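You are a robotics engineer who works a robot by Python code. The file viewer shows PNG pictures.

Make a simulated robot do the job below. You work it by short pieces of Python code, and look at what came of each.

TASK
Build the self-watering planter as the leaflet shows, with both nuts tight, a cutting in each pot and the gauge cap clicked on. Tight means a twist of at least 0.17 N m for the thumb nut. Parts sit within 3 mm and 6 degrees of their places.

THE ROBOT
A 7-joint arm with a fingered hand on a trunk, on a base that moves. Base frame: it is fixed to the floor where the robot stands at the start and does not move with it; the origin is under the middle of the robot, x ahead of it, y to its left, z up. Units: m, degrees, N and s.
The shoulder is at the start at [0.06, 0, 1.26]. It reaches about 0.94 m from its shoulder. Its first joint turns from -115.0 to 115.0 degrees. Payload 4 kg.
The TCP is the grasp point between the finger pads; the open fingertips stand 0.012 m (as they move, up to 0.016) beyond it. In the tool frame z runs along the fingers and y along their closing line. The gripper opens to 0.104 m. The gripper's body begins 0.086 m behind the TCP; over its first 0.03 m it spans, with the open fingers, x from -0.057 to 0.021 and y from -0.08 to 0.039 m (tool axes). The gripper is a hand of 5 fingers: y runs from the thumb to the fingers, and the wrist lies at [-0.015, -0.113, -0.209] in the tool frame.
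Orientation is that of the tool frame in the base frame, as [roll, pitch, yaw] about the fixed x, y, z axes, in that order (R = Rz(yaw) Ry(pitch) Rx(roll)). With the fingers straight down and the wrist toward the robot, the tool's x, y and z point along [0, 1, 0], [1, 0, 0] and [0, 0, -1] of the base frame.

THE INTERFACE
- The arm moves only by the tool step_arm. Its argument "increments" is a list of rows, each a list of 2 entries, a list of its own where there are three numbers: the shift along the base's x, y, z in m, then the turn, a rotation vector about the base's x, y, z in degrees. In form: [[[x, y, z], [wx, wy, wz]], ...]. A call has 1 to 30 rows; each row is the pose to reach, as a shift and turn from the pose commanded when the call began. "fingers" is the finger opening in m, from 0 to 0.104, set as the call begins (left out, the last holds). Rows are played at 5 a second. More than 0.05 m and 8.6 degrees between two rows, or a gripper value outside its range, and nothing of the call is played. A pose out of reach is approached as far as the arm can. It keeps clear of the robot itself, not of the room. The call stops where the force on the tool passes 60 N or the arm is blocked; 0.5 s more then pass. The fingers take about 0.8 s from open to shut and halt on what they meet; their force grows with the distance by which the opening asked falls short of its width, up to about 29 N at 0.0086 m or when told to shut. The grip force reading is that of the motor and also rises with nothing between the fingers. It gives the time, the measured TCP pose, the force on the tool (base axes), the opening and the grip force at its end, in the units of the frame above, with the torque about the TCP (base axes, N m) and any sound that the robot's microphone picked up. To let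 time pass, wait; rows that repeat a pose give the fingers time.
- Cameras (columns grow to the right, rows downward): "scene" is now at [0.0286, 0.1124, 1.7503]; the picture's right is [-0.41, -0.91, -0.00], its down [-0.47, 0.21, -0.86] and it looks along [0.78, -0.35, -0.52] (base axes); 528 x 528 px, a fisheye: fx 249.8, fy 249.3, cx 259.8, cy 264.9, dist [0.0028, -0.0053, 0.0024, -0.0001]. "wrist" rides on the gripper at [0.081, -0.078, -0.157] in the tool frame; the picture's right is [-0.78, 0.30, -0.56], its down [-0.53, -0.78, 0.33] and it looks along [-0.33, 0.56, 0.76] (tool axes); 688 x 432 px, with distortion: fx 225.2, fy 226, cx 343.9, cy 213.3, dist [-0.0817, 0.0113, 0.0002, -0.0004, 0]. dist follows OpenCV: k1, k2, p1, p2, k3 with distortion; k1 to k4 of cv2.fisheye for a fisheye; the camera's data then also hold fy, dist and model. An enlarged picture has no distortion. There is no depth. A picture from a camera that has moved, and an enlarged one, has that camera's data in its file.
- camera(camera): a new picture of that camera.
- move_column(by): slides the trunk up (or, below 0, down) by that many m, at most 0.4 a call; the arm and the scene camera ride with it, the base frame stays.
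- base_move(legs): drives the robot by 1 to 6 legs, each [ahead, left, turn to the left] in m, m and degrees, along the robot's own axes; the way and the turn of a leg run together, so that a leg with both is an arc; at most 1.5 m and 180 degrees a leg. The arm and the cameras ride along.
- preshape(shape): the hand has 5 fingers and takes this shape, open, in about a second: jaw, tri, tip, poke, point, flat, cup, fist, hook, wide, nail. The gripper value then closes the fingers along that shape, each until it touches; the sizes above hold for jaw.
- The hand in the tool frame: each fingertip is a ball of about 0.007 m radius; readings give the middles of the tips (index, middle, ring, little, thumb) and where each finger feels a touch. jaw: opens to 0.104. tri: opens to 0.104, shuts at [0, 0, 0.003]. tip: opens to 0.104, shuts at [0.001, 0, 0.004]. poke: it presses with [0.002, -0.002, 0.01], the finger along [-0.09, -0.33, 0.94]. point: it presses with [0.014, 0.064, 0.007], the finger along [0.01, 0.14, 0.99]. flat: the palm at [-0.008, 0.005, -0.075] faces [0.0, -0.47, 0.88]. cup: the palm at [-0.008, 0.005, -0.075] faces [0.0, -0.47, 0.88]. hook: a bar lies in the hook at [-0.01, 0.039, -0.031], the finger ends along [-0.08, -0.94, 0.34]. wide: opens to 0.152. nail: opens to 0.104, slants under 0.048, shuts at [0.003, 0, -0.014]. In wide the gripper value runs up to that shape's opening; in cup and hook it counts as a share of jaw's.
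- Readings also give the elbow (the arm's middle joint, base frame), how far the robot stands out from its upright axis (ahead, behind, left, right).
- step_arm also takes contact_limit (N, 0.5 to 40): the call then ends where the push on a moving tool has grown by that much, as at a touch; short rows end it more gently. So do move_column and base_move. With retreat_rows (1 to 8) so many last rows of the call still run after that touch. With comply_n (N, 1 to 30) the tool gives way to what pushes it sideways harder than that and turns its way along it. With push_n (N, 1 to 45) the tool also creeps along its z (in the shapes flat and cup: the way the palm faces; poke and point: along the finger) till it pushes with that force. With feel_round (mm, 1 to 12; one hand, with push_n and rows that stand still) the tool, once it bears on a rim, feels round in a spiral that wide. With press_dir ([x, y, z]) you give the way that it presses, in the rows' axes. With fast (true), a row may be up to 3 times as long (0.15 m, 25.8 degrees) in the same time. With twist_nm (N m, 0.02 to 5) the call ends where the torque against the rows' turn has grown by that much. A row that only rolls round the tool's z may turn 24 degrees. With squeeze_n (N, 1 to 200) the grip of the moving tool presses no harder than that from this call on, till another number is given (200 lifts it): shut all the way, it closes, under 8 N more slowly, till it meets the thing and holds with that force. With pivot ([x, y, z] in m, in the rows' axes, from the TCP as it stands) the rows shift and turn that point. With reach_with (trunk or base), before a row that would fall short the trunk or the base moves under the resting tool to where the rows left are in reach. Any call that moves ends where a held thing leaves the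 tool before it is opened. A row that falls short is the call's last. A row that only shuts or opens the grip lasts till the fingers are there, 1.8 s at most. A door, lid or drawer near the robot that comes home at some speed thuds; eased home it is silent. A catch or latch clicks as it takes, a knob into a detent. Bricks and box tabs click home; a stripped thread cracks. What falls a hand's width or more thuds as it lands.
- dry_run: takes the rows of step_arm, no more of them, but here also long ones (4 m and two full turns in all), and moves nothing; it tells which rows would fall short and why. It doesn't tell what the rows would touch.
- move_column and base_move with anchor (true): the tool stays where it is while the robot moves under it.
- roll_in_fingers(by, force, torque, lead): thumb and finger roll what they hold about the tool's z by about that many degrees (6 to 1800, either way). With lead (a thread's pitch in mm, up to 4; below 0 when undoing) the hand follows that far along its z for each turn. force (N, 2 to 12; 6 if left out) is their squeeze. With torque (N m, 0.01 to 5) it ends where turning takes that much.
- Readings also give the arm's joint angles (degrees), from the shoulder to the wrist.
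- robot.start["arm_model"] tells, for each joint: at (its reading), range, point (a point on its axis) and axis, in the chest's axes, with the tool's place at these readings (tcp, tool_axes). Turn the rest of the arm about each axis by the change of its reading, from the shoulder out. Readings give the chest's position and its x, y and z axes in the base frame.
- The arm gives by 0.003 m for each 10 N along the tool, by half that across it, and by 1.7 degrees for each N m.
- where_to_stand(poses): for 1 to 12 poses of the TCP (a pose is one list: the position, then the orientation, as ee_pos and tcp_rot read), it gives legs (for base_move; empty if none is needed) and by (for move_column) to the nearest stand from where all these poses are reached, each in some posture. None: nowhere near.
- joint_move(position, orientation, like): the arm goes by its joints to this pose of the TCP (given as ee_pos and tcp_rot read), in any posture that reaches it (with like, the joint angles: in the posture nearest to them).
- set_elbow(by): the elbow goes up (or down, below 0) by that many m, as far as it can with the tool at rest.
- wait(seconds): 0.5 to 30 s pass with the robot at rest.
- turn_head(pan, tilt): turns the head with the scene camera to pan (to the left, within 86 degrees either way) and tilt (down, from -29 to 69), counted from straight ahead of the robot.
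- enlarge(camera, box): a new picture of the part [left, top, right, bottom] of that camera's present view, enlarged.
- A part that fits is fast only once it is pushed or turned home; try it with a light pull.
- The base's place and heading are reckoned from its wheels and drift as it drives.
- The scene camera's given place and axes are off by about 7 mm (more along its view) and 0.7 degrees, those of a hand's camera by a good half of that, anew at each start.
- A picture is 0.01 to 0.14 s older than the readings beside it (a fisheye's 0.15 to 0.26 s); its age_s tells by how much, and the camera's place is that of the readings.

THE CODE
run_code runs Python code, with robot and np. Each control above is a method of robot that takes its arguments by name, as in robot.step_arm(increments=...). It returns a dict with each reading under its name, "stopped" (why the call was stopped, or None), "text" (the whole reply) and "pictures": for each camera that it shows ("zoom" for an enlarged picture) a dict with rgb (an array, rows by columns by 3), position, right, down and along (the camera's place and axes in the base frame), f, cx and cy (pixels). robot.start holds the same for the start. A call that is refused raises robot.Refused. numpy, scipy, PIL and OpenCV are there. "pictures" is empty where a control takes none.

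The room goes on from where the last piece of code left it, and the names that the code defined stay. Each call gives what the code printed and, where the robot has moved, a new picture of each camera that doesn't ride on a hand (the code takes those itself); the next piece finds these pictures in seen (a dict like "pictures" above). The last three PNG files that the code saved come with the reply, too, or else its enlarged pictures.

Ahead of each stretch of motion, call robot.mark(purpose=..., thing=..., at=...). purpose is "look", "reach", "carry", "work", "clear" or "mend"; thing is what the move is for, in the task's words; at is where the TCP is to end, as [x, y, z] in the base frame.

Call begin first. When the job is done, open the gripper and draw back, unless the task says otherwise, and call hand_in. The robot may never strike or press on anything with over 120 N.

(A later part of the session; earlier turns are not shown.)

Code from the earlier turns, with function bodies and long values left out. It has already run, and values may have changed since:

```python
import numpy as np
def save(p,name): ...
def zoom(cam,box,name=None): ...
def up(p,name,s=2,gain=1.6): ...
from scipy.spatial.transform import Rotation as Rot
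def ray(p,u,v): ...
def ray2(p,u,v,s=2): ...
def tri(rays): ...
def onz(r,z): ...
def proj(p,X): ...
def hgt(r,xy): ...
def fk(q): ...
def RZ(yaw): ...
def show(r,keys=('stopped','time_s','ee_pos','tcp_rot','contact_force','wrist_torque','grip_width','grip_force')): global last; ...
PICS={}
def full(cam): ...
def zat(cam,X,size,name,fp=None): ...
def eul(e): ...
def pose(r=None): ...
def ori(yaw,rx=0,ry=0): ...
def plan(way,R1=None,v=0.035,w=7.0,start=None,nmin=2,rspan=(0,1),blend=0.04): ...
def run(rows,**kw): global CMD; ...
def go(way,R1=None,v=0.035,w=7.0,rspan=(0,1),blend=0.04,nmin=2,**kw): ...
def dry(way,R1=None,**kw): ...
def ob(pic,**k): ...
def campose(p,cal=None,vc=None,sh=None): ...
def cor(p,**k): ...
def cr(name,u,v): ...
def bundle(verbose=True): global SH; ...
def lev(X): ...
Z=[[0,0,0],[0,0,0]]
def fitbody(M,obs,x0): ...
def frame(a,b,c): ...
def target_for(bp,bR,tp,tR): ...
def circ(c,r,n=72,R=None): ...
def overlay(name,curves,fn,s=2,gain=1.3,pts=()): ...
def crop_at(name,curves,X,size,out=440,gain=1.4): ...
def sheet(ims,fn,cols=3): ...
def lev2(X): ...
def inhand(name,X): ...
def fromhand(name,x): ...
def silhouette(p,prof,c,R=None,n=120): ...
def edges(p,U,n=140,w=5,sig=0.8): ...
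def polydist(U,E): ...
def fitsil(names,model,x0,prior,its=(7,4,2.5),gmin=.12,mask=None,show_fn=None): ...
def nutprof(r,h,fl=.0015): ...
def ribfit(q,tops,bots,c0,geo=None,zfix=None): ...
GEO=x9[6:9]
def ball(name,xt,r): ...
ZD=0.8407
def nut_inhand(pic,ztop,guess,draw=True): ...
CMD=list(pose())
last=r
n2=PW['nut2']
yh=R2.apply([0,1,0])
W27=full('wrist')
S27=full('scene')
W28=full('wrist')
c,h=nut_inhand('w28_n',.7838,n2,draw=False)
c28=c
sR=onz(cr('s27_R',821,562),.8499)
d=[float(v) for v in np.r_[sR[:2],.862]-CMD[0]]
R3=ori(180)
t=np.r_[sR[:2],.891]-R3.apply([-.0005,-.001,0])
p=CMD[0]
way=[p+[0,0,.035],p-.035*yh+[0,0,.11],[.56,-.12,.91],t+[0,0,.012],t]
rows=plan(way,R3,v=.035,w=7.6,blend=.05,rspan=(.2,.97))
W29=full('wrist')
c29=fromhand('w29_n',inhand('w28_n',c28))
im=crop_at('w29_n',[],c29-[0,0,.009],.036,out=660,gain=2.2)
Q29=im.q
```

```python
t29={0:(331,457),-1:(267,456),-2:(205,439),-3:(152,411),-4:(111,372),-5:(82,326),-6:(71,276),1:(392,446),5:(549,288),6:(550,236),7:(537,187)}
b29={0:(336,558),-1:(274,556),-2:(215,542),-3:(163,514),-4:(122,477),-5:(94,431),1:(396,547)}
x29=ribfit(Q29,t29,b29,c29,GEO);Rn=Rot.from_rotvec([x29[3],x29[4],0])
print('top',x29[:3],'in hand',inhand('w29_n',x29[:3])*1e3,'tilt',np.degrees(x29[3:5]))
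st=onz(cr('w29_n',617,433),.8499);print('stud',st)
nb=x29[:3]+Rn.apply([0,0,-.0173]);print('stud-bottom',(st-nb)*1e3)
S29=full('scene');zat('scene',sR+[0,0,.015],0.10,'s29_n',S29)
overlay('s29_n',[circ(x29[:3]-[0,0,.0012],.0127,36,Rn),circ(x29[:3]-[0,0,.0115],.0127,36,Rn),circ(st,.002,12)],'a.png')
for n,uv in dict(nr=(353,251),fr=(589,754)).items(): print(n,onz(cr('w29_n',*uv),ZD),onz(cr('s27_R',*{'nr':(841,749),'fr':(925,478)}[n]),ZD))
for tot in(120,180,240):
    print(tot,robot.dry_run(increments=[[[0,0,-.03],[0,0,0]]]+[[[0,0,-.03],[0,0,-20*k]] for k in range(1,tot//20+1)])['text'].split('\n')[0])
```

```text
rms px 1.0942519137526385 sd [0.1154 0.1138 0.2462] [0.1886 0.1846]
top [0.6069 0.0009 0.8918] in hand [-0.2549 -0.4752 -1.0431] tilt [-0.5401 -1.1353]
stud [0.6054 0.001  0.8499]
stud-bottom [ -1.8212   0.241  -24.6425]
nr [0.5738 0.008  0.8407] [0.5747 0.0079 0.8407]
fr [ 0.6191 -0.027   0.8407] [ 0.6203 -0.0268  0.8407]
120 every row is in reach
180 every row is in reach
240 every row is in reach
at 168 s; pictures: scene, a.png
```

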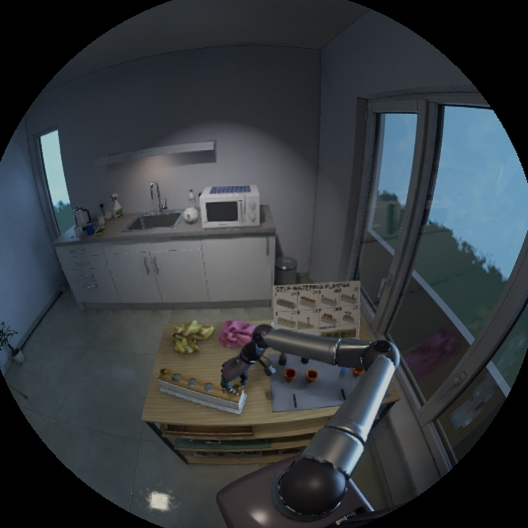

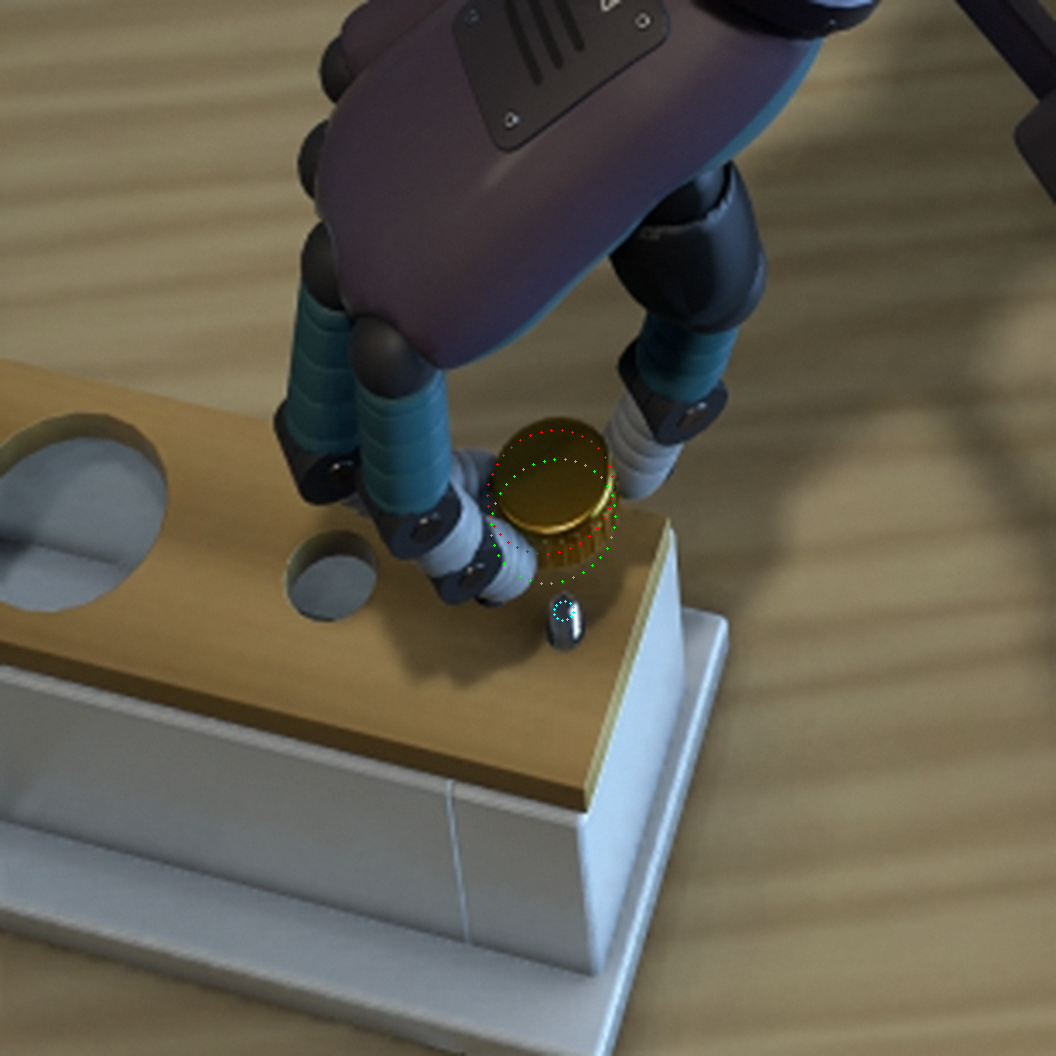

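```python
tp,tR=target_for(nb,Rn,np.r_[st[:2]+[-.0002,.0001],nb[2]],Rot.identity())
d=tp-CMD[0];rv=(tR*CMD[1].inv()).as_rotvec(degrees=True);print(d*1e3,rv)
dz=[.003,.007,.012,.016,.019,.021,.023,.0245,.026,.0275,.029,.0305,.032,.0335,.035]
rows=[[[float(d[0]*min(1,(i+1)/3)),float(d[1]*min(1,(i+1)/3)),-z],[float(v) for v in rv*min(1,(i+1)/3)]] for i,z in enumerate(dz)]
run(rows,contact_limit=2.5)
W30=full('wrist');S30=full('scene')
zat('wrist',st+[0,0,.005],0.06,'w30_n',W30)
c30=np.r_[st[:2],last['ee_pos'][2]+.001]
im=crop_at('w30_n',[circ(c30-[0,0,.0012],.0127,48)],c30-[0,0,.009],.036,out=660,gain=2.0);Q30=im.q;im.save('c.png')
up(zat('scene',sR+[0,0,.015],0.10,'s30_n',S30),'a.png',2,1.3)
```

```text
[-1.6989  0.1877  0.0141] [0.5401 1.1353 0.    ]
time_s: 171.4
ee_pos: [0.6057, 0.0033, 0.8592]
tcp_rot: [179.2, -1.4, 179.6]
contact_force: [1.3, 1.2, 0.4]
wrist_torque: [0.01, 0.02, -0.04]
grip_width: 0.0161
grip_force: 9.7
shape: tri
fingertips: [[0.0087, 0.0127, 0.0047], [-0.0092, 0.0135, 0.0038], [-0.025, -0.0043, -0.0662], [-0.0367, -0.0045, -0.0708], [-0.0003, -0.0196, 0.0026]]
touch: [[0.0056, 0.0097, 0.0043], [-0.007, 0.0084, 0.0038], -, -, [-0.0011, -0.0129, 0.0017]]
joint angles: [59.6, 93.1, 73.1, 92.8, -56.2, 57.0, -71.5]
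elbow: [0.346, -0.3009, 1.1675]
joints allow a turn about the tool's z of: [40.0, -130.0]
trunk travel left (down, up): [-0.766, 0.224]
robot x, y, heading: [0.1083, 0.0011, -0.1]
stands out: [0.569, 0.276, 0.276, 0.375]
chest position: [0.1122, 0.0008, 1.186]
chest axes: [[1.0, -0.0011, -0.0016], [0.0011, 1.0, 0.0003], [0.0016, -0.0003, 1.0]]
head pan, tilt: [-23.9, 31.1]
stopped in row 15: the force on the tool changed by as much as was asked; the commanded pose now lies on the row's line, as far along as the tool got
cmd-meas [0. 0. 0.] [0. 0. 0.]
at 171 s; pictures: scene, c.png, a.png
```

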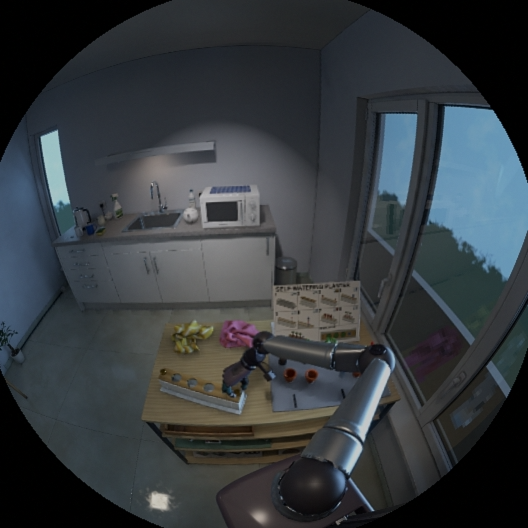

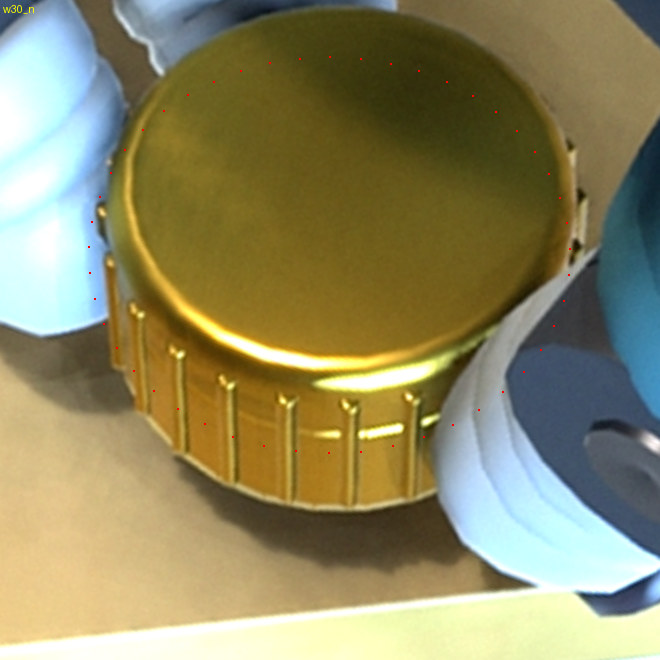

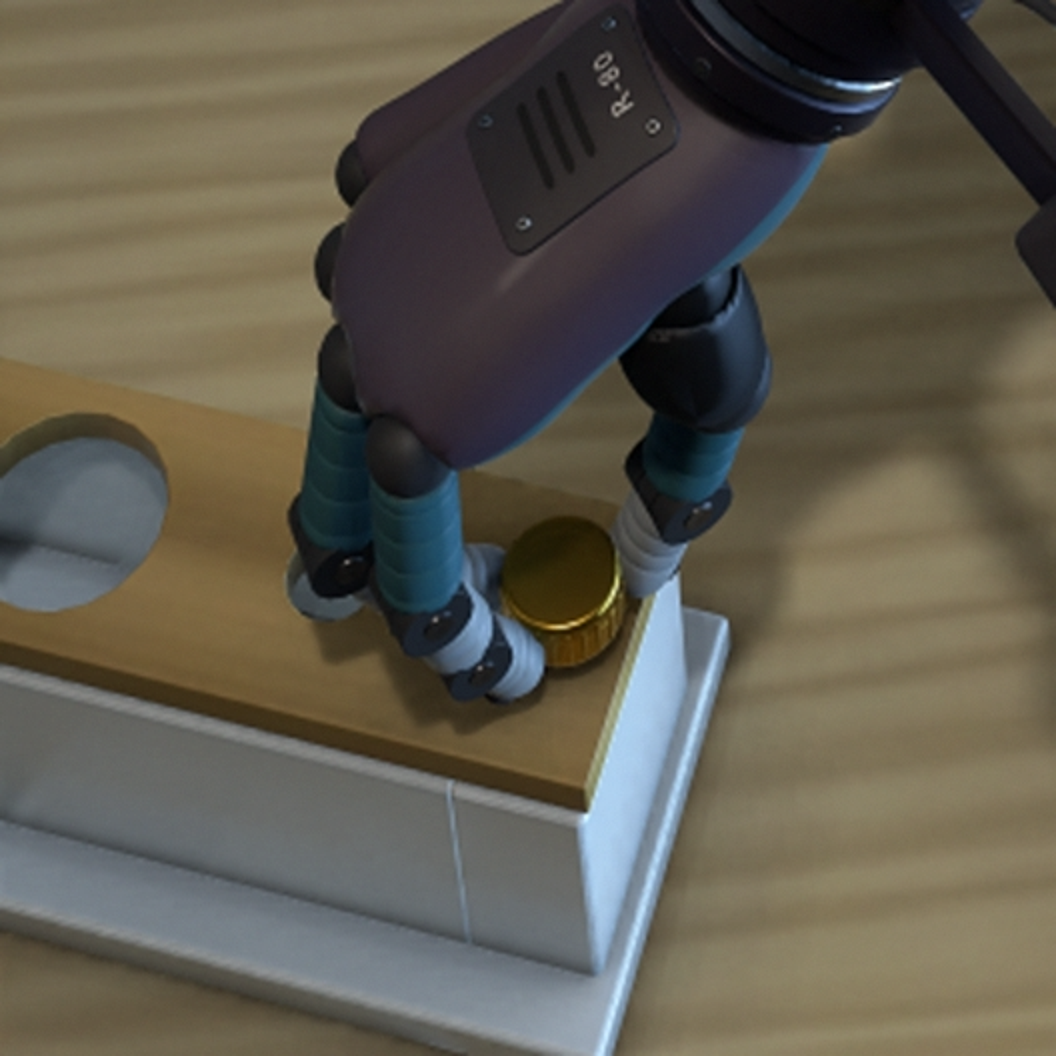

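```python
t30={0:(349,406),-1:(287,401),-2:(227,382),-3:(177,352),-4:(136,309),-5:(110,262),-6:(102,211),1:(412,398),5:(578,246),6:(582,195),7:(571,145)}
b30={0:(349,505),-1:(287,501),-2:(229,483),-3:(180,452),-4:(142,411),-5:(118,368),1:(412,497)}
x30=ribfit(Q30,t30,b30,c30,GEO);print('top',x30[:3],'in hand',inhand('w30_n',x30[:3])*1e3,'tilt',np.degrees(x30[3:5]))
print('scene height',hgt(cr('s30_n',562,572),onz(cr('s29_n',564,602),.8499)))
robot.mark(purpose='work',thing='thumb nut',at=[.606,.002,.856])
def turn_rows(tot,n,dz=0,dxy=(0,0)):
    tt=np.linspace(0,1,401);vel=np.minimum(1,np.minimum(tt,1-tt)/0.1+0.1);ss=np.r_[0,np.cumsum((vel[1:]+vel[:-1])/2)];ss/=ss[-1]
    return [[[dxy[0]*min(1,k/3),dxy[1]*min(1,k/3),float(dz*np.interp(k/n,tt,ss))],[0,0,float(tot*np.interp(k/n,tt,ss))]] for k in range(1,n+1)]
run(turn_rows(-180,25,-.0008,(.001,.0005)),twist_nm=0.22,squeeze_n=18)
W31=full('wrist');S31=full('scene')
zat('wrist',st+[0,0,.005],0.09,'w31_n',W31);up(PICS['w31_n'],'b.png',2,1.4)
up(zat('scene',sR+[0,0,.015],0.10,'s31_n',S31),'a.png',2,1.3)
```

```text
rms px 1.339386553018581 sd [0.1117 0.1167 0.2464] [0.1889 0.1854]
top [0.6076 0.0024 0.8607] in hand [-1.9149 -0.8962 -1.6028] tilt [ 0.6379 -0.4976]
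scene height [0.6071 0.0003 0.8607]
time_s: 177.1
ee_pos: [0.6061, 0.0027, 0.858]
tcp_rot: [179.2, -1.4, -0.3]
contact_force: [0.0, -3.1, -1.7]
wrist_torque: [-0.08, -0.01, 0.01]
grip_width: 0.0142
grip_force: 18.4
shape: tri
fingertips: [[0.0083, 0.0119, 0.004], [-0.0098, 0.0135, 0.0037], [-0.025, -0.0043, -0.0662], [-0.0367, -0.0045, -0.0708], [-0.0018, -0.0173, 0.0021]]
touch: [[0.0058, 0.0096, 0.0044], [-0.0082, 0.01, 0.0044], -, -, [-0.0004, -0.0132, 0.0019]]
joint angles: [-21.4, 55.7, -6.8, 100.4, 134.3, -45.4, -33.3]
elbow: [0.4395, 0.1025, 1.3837]
joints allow a turn about the tool's z of: [250.0, -40.0]
trunk travel left (down, up): [-0.766, 0.224]
robot x, y, heading: [0.1083, 0.0011, -0.1]
stands out: [0.534, 0.276, 0.276, 0.276]
chest position: [0.1105, 0.0016, 1.1863]
chest axes: [[1.0, -0.0011, -0.0019], [0.0011, 1.0, -0.0008], [0.0019, 0.0007, 1.0]]
head pan, tilt: [-23.9, 31.1]
cmd-meas [0.6 1.1 0.4] [ 0.  -0.  -0.1]
at 177 s; pictures: scene, b.png, a.png
```

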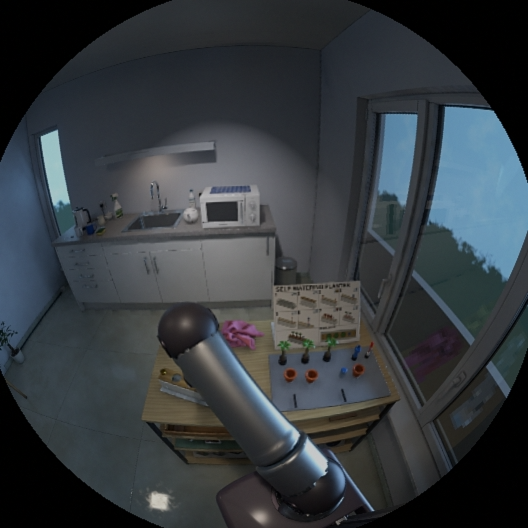

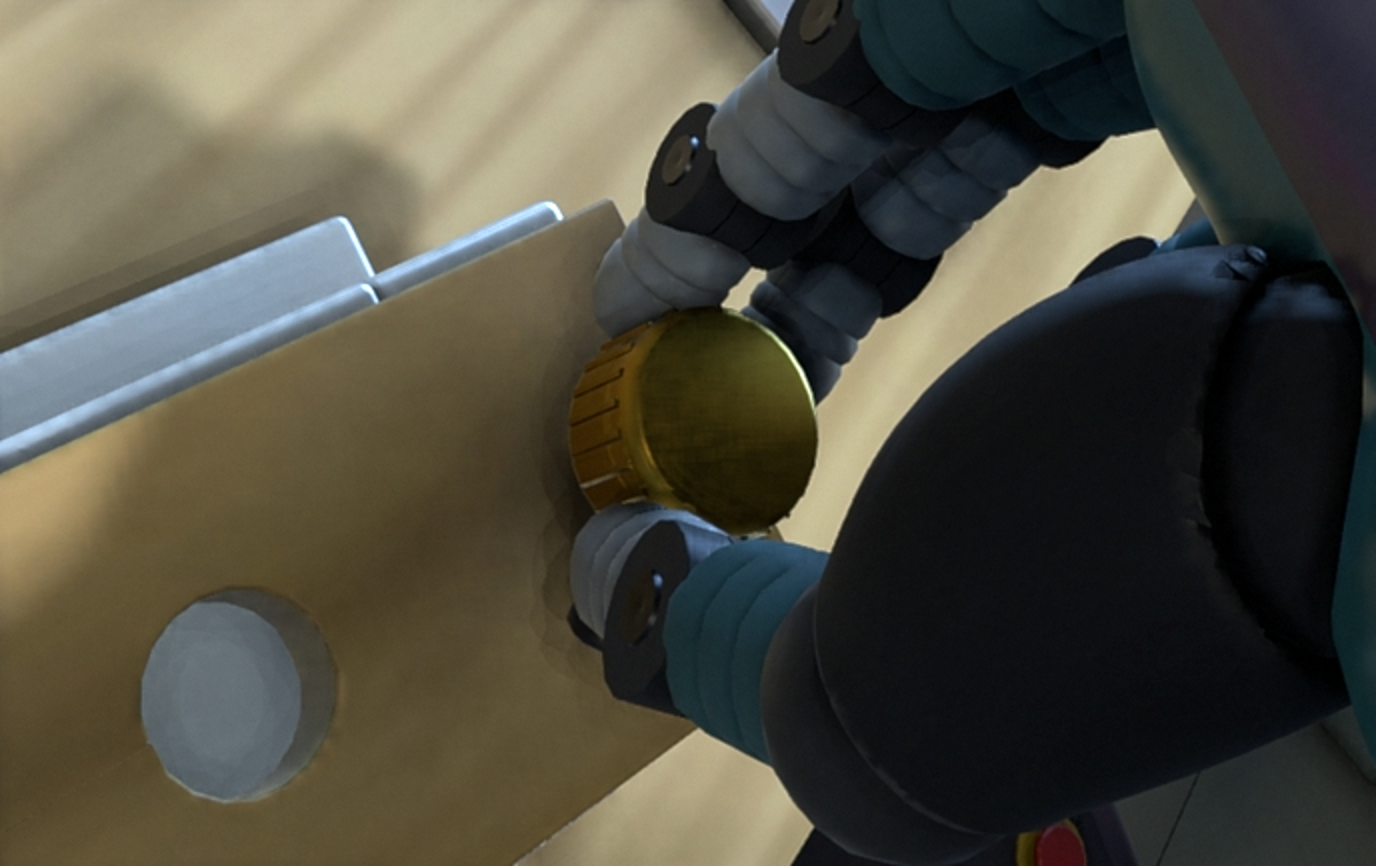

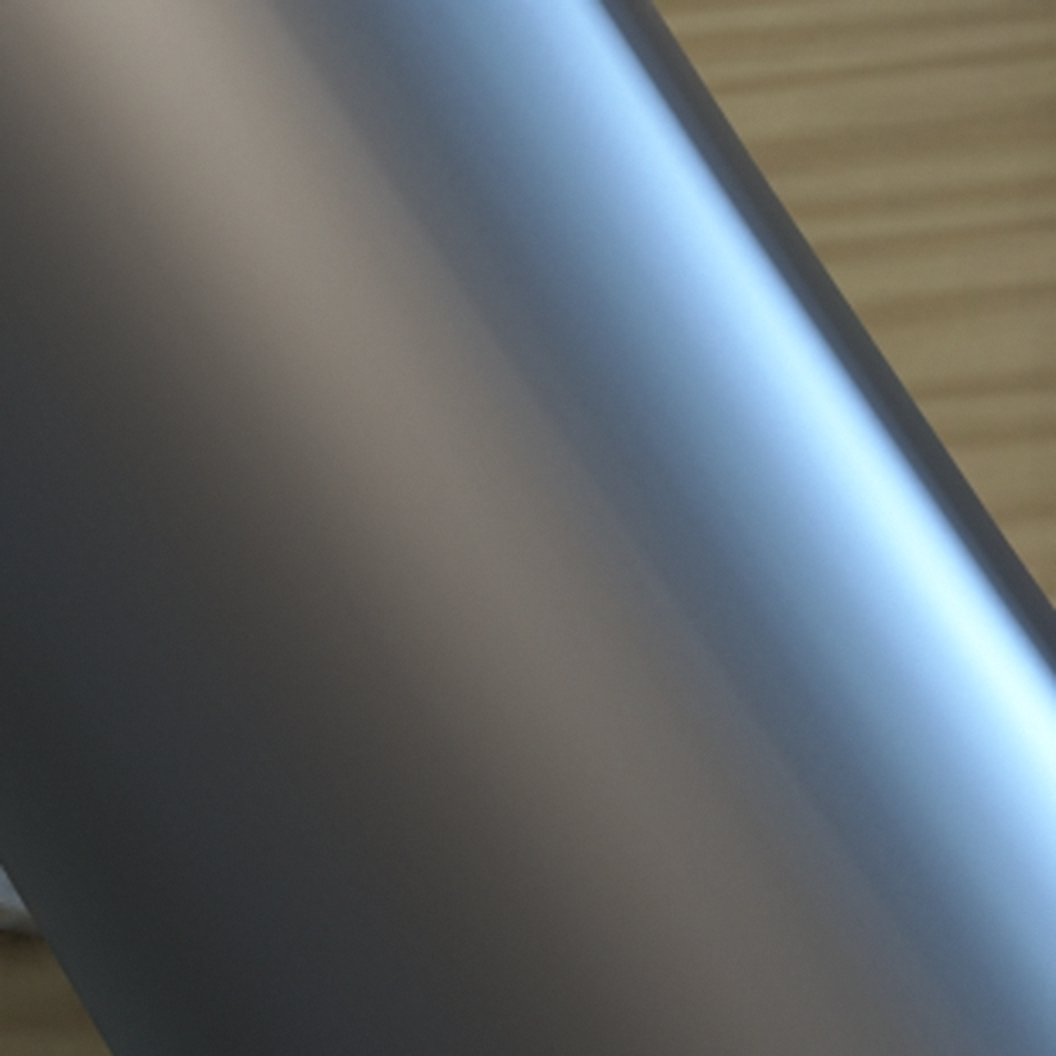

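```python
c31=np.r_[.606,.002,.8595]
im=crop_at('w31_n',[circ(c31-[0,0,.0012],.0127,48)],c31-[0,0,.009],.036,out=660,gain=2.6);Q31=im.q;im.save('c.png')
print('fr',onz(cr('w31_n',611,199),ZD),'gh',onz(cr('w31_n',240,695),ZD),'scene gh',onz(cr('s29_n',331,576),ZD))
print(robot.dry_run(increments=[[[0,0,0],[0,0,-20*k]] for k in range(1,12)])['text'].split('\n')[0])
```

```text
fr [ 0.6181 -0.0269  0.8407] gh [0.6356 0.0435 0.8407] scene gh [0.6375 0.0427 0.8407]
every row is in reach
at 177 s; pictures: scene, c.png
```

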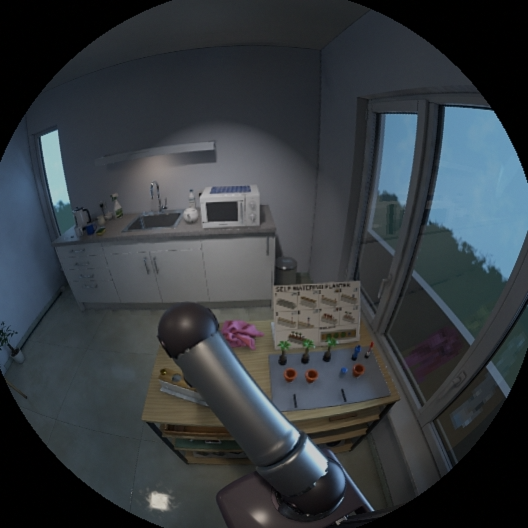

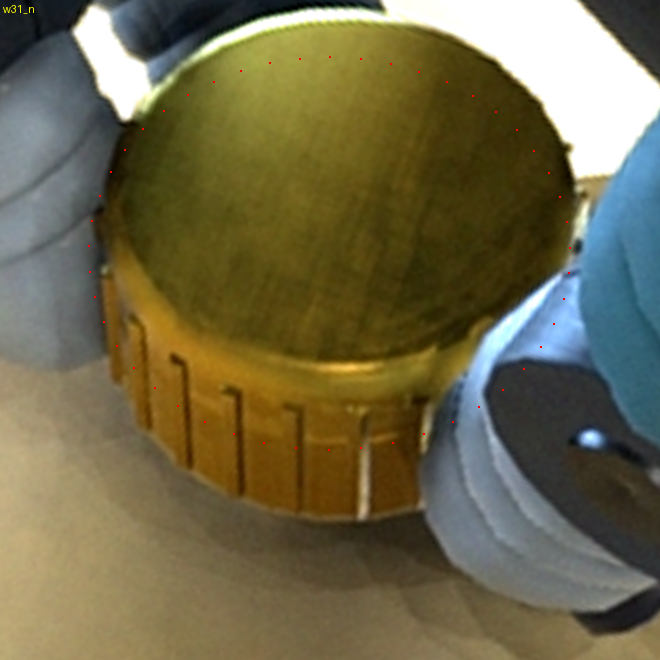

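```python
run(turn_rows(-190,26,-.0010,(0,-.0015)),twist_nm=0.22)
W32=full('wrist');S32=full('scene')
zat('wrist',st+[0,0,.005],0.09,'w32_n',W32);up(PICS['w32_n'],'b.png',2,1.4)
up(zat('scene',sR+[0,0,.015],0.10,'s32_n',S32),'a.png',2,1.3)
```

```text
time_s: 182.8
ee_pos: [0.6047, 0.0034, 0.8577]
tcp_rot: [179.3, -1.5, 170.0]
contact_force: [-1.7, 2.5, 0.0]
wrist_torque: [0.08, 0.0, 0.02]
grip_width: 0.0142
grip_force: 18.1
shape: tri
fingertips: [[0.0086, 0.0124, 0.0045], [-0.009, 0.0134, 0.0046], [-0.025, -0.0043, -0.0662], [-0.0367, -0.0045, -0.0708], [0.0005, -0.0172, 0.003]]
touch: [[0.0073, 0.0096, 0.0042], [-0.0069, 0.0091, 0.0039], -, -, [0.0, -0.0136, 0.0023]]
joint angles: [56.2, 80.0, 58.8, 96.7, 142.1, -39.2, 105.4]
elbow: [0.3585, -0.2867, 1.2505]
joints allow a turn about the tool's z of: [60.0, -360.0]
trunk travel left (down, up): [-0.766, 0.224]
robot x, y, heading: [0.1083, 0.0011, -0.1]
stands out: [0.563, 0.276, 0.276, 0.369]
chest position: [0.1118, -0.0001, 1.189]
chest axes: [[1.0, -0.001, -0.0012], [0.001, 1.0, 0.0002], [0.0012, -0.0002, 1.0]]
head pan, tilt: [-23.9, 31.1]
cmd-meas [ 2.  -1.1 -0.3] [ 0.0807 -0.1161 -0.4025]
at 183 s; pictures: scene, b.png, a.png
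```

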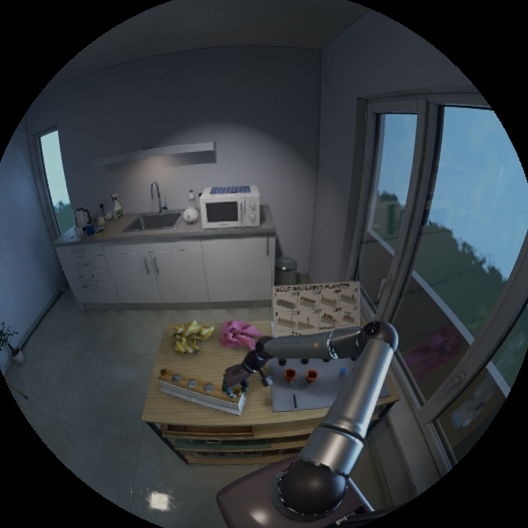

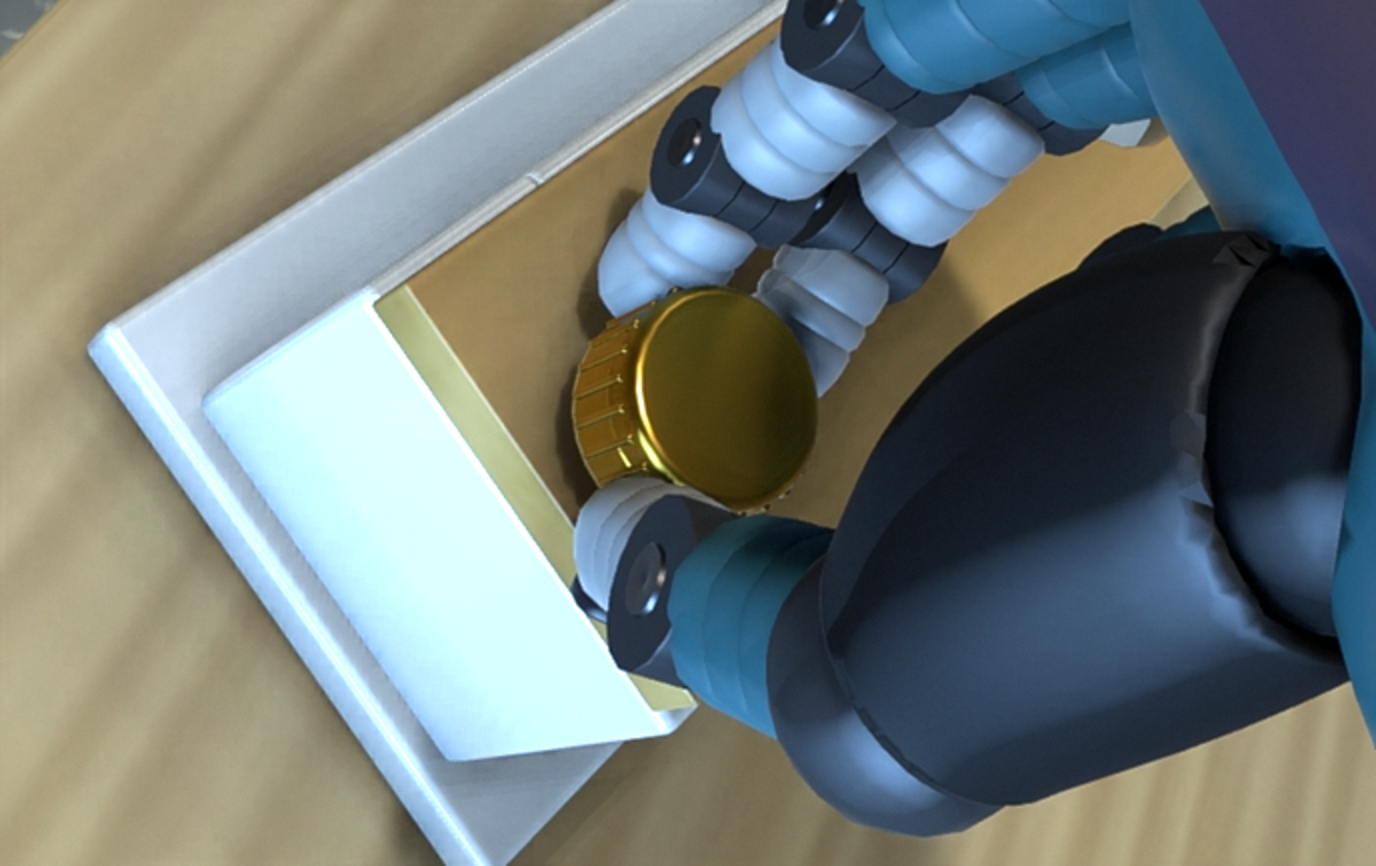

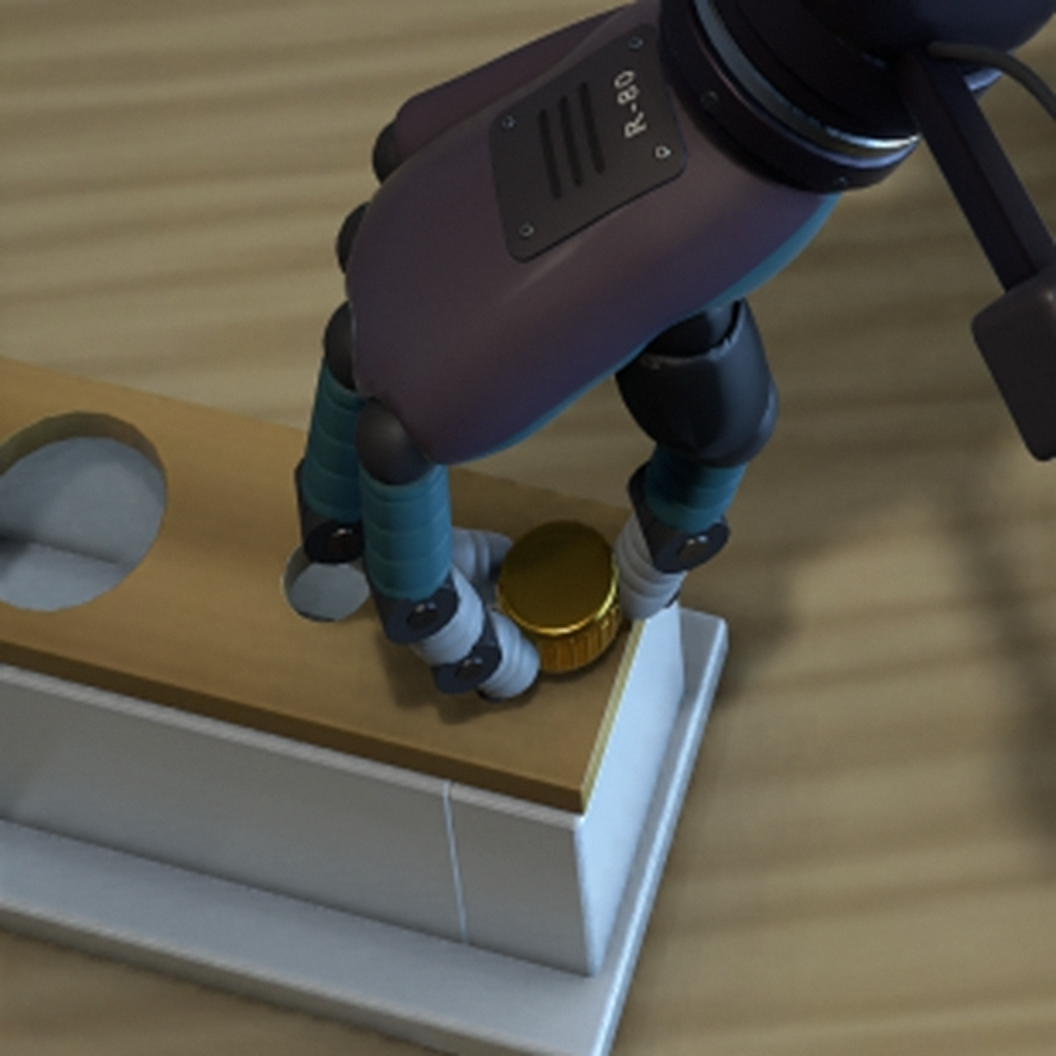

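```python
robot.mark(purpose='work',thing='thumb nut',at=[.606,.002,.856])
rows=[Z]+turn_rows(370,26)
print(robot.dry_run(increments=rows)['text'].split('\n')[0])
run(rows,fingers=0.044)
W33=full('wrist');S33=full('scene')
zat('wrist',st+[0,0,.005],0.07,'w33_n',W33)
c,h=nut_inhand('w33_n',.8595,np.array([.6065,.002,.8595]));print(c,h*1e3)
up(zat('scene',sR+[0,0,.015],0.10,'s33_n',S33),'a.png',2,1.3)
```

```text
every row is in reach
time_s: 189.6
ee_pos: [0.6058, 0.0008, 0.8587]
tcp_rot: [179.4, -1.2, 179.7]
contact_force: [0.4, -0.2, -0.7]
wrist_torque: [-0.06, 0.0, 0.02]
grip_width: 0.0457
grip_force: 0.1
shape: tri
fingertips: [[0.0087, 0.0299, 0.0041], [-0.0089, 0.0283, 0.0041], [-0.0246, -0.0067, -0.0567], [-0.0361, -0.008, -0.0627], [-0.0005, -0.0296, 0.0034]]
joint angles: [44.2, 68.7, 42.2, 92.8, -6.4, 41.3, -104.3]
elbow: [0.4025, -0.2292, 1.3142]
joints allow a turn about the tool's z of: [360.0, -130.0]
trunk travel left (down, up): [-0.766, 0.224]
robot x, y, heading: [0.1083, 0.0011, -0.1]
stands out: [0.57, 0.276, 0.276, 0.309]
chest position: [0.1114, -0.0004, 1.187]
chest axes: [[1.0, -0.0011, -0.0017], [0.0011, 1.0, 0.0002], [0.0017, -0.0002, 1.0]]
head pan, tilt: [-23.9, 31.1]
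cmd-meas [ 0.9  1.5 -1.3] [ 0.2012  0.1988 -0.1045]
[0.6055 0.0034 0.8595] [ 0.3042  2.6019 -0.7666]
at 190 s; pictures: scene, n.png, a.png
```

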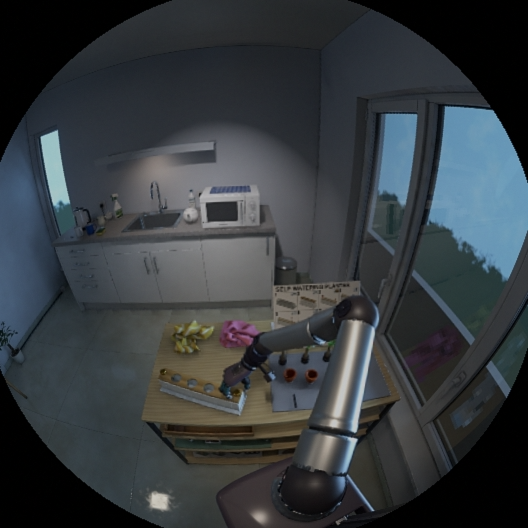

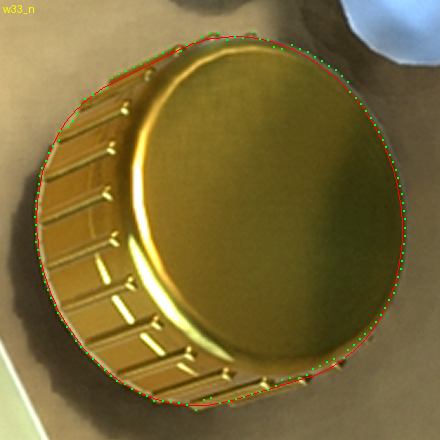

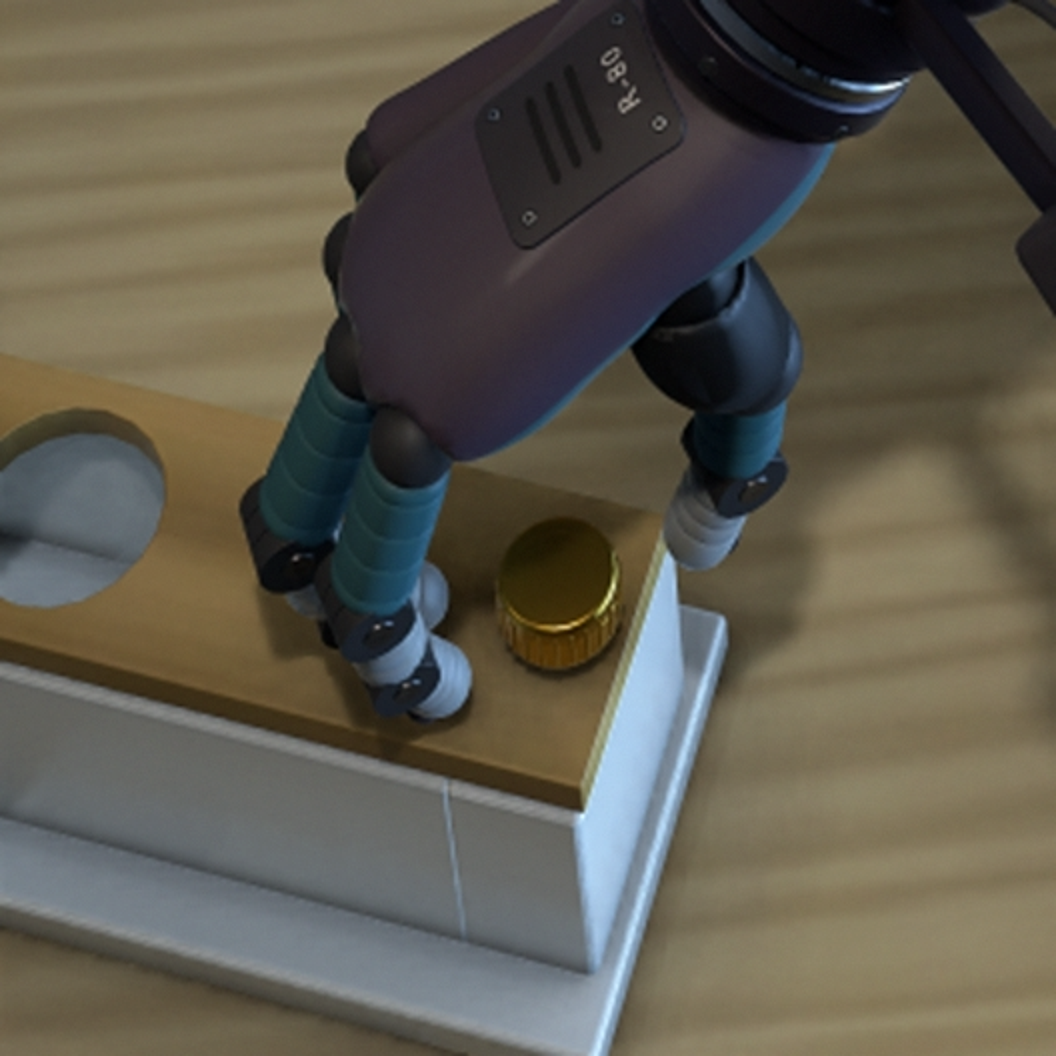

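```python
d=[[-.0007,.0005,-.0004],[0,0,0]]
run([d]*5,fingers=0.0,squeeze_n=22)
r=run(turn_rows(-200,27,-.0006),twist_nm=0.24)
if not r['stopped']: r=run(turn_rows(-190,26,-.0006),twist_nm=0.24)
W34=full('wrist');S34=full('scene')
zat('wrist',st+[0,0,.005],0.09,'w34_n',W34);up(PICS['w34_n'],'b.png',2,1.4)
up(zat('scene',sR+[0,0,.015],0.10,'s34_n',S34),'a.png',2,1.3)
```

```text
time_s: 192.2
ee_pos: [0.6051, 0.002, 0.8553]
tcp_rot: [179.5, -1.2, 179.6]
contact_force: [1.3, 1.9, 0.3]
mean force: [1.05, 2.11, -0.04]
wrist_torque: [0.0, -0.01, 0.02]
grip_width: 0.0168
grip_force: 22.1
shape: tri
fingertips: [[0.0089, 0.0141, 0.004], [-0.0121, 0.0128, 0.0033], [-0.0248, -0.0059, -0.064], [-0.0366, -0.0075, -0.0699], [0.0005, -0.0166, 0.0021]]
touch: [[0.0086, 0.011, 0.0031], [-0.008, 0.0088, 0.0034], -, -, [0.0001, -0.0126, 0.0022]]
joint angles: [44.2, 68.8, 42.2, 92.8, -6.4, 41.2, -104.3]
elbow: [0.4025, -0.2276, 1.3138]
joints allow a turn about the tool's z of: [360.0, -130.0]
trunk travel left (down, up): [-0.766, 0.224]
robot x, y, heading: [0.1083, 0.0011, -0.1]
stands out: [0.57, 0.276, 0.276, 0.308]
chest position: [0.1116, -0.0002, 1.187]
chest axes: [[1.0, -0.001, -0.0019], [0.001, 1.0, 0.0], [0.0019, 0.0, 1.0]]
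head pan, tilt: [-23.9, 31.1]
cmd-meas [0.9 0.8 1.7] [ 0.3013  0.1979 -0.0068]
time_s: 198.1
ee_pos: [0.6028, 0.0028, 0.8562]
tcp_rot: [178.7, -1.3, -20.0]
contact_force: [-2.0, 0.3, 0.1]
wrist_torque: [0.0, 0.01, 0.02]
grip_width: 0.015
grip_force: 22.6
shape: tri
fingertips: [[0.0097, 0.0142, 0.003], [-0.0077, 0.0123, 0.0035], [-0.0246, -0.0042, -0.0651], [-0.0365, -0.0047, -0.0705], [0.0016, -0.0168, 0.002]]
touch: [[0.0079, 0.0105, 0.0026], [-0.006, 0.009, 0.0045], -, -, [0.0012, -0.0126, 0.0021]]
joint angles: [23.9, 79.0, 57.0, 92.3, 95.5, -94.9, -6.2]
elbow: [0.4842, -0.1398, 1.2524]
joints allow a turn about the tool's z of: [230.0, -330.0]
trunk travel left (down, up): [-0.766, 0.224]
robot x, y, heading: [0.1083, 0.0011, -0.1]
stands out: [0.573, 0.276, 0.276, 0.276]
chest position: [0.1112, 0.0009, 1.1876]
chest axes: [[1.0, -0.001, -0.0017], [0.001, 1.0, -0.0004], [0.0017, 0.0004, 1.0]]
head pan, tilt: [-23.9, 31.1]
cmd-meas [3.2 0.  0.2] [ 0.4346 -0.2665 -0.3882]
time_s: 203.7
ee_pos: [0.6057, 0.0018, 0.8551]
tcp_rot: [179.2, -1.6, 149.9]
contact_force: [3.0, -0.8, 0.4]
wrist_torque: [0.02, -0.04, 0.01]
grip_width: 0.0152
grip_force: 21.9
shape: tri
fingertips: [[0.0082, 0.0137, 0.0042], [-0.0097, 0.0121, 0.0042], [-0.0246, -0.0042, -0.0651], [-0.0365, -0.0047, -0.0705], [0.0004, -0.0171, 0.0026]]
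touch: [[0.0073, 0.0105, 0.0038], [-0.0074, 0.0086, 0.0041], -, -, [-0.0001, -0.0124, 0.0024]]
joint angles: [56.9, 73.7, 53.4, 105.1, 140.8, -20.5, 124.5]
elbow: [0.3517, -0.2833, 1.283]
joints allow a turn about the tool's z of: [40.0, -360.0]
trunk travel left (down, up): [-0.766, 0.224]
robot x, y, heading: [0.1083, 0.0011, -0.1]
stands out: [0.563, 0.276, 0.276, 0.366]
chest position: [0.1115, -0.0003, 1.1848]
chest axes: [[1.0, -0.001, -0.0018], [0.001, 1.0, 0.0004], [0.0018, -0.0004, 1.0]]
head pan, tilt: [-23.9, 31.1]
cmd-meas [0.3 1.  0.7] [-0.1008 -0.1728 -0.3   ]
at 204 s; pictures: scene, b.png, a.png
```

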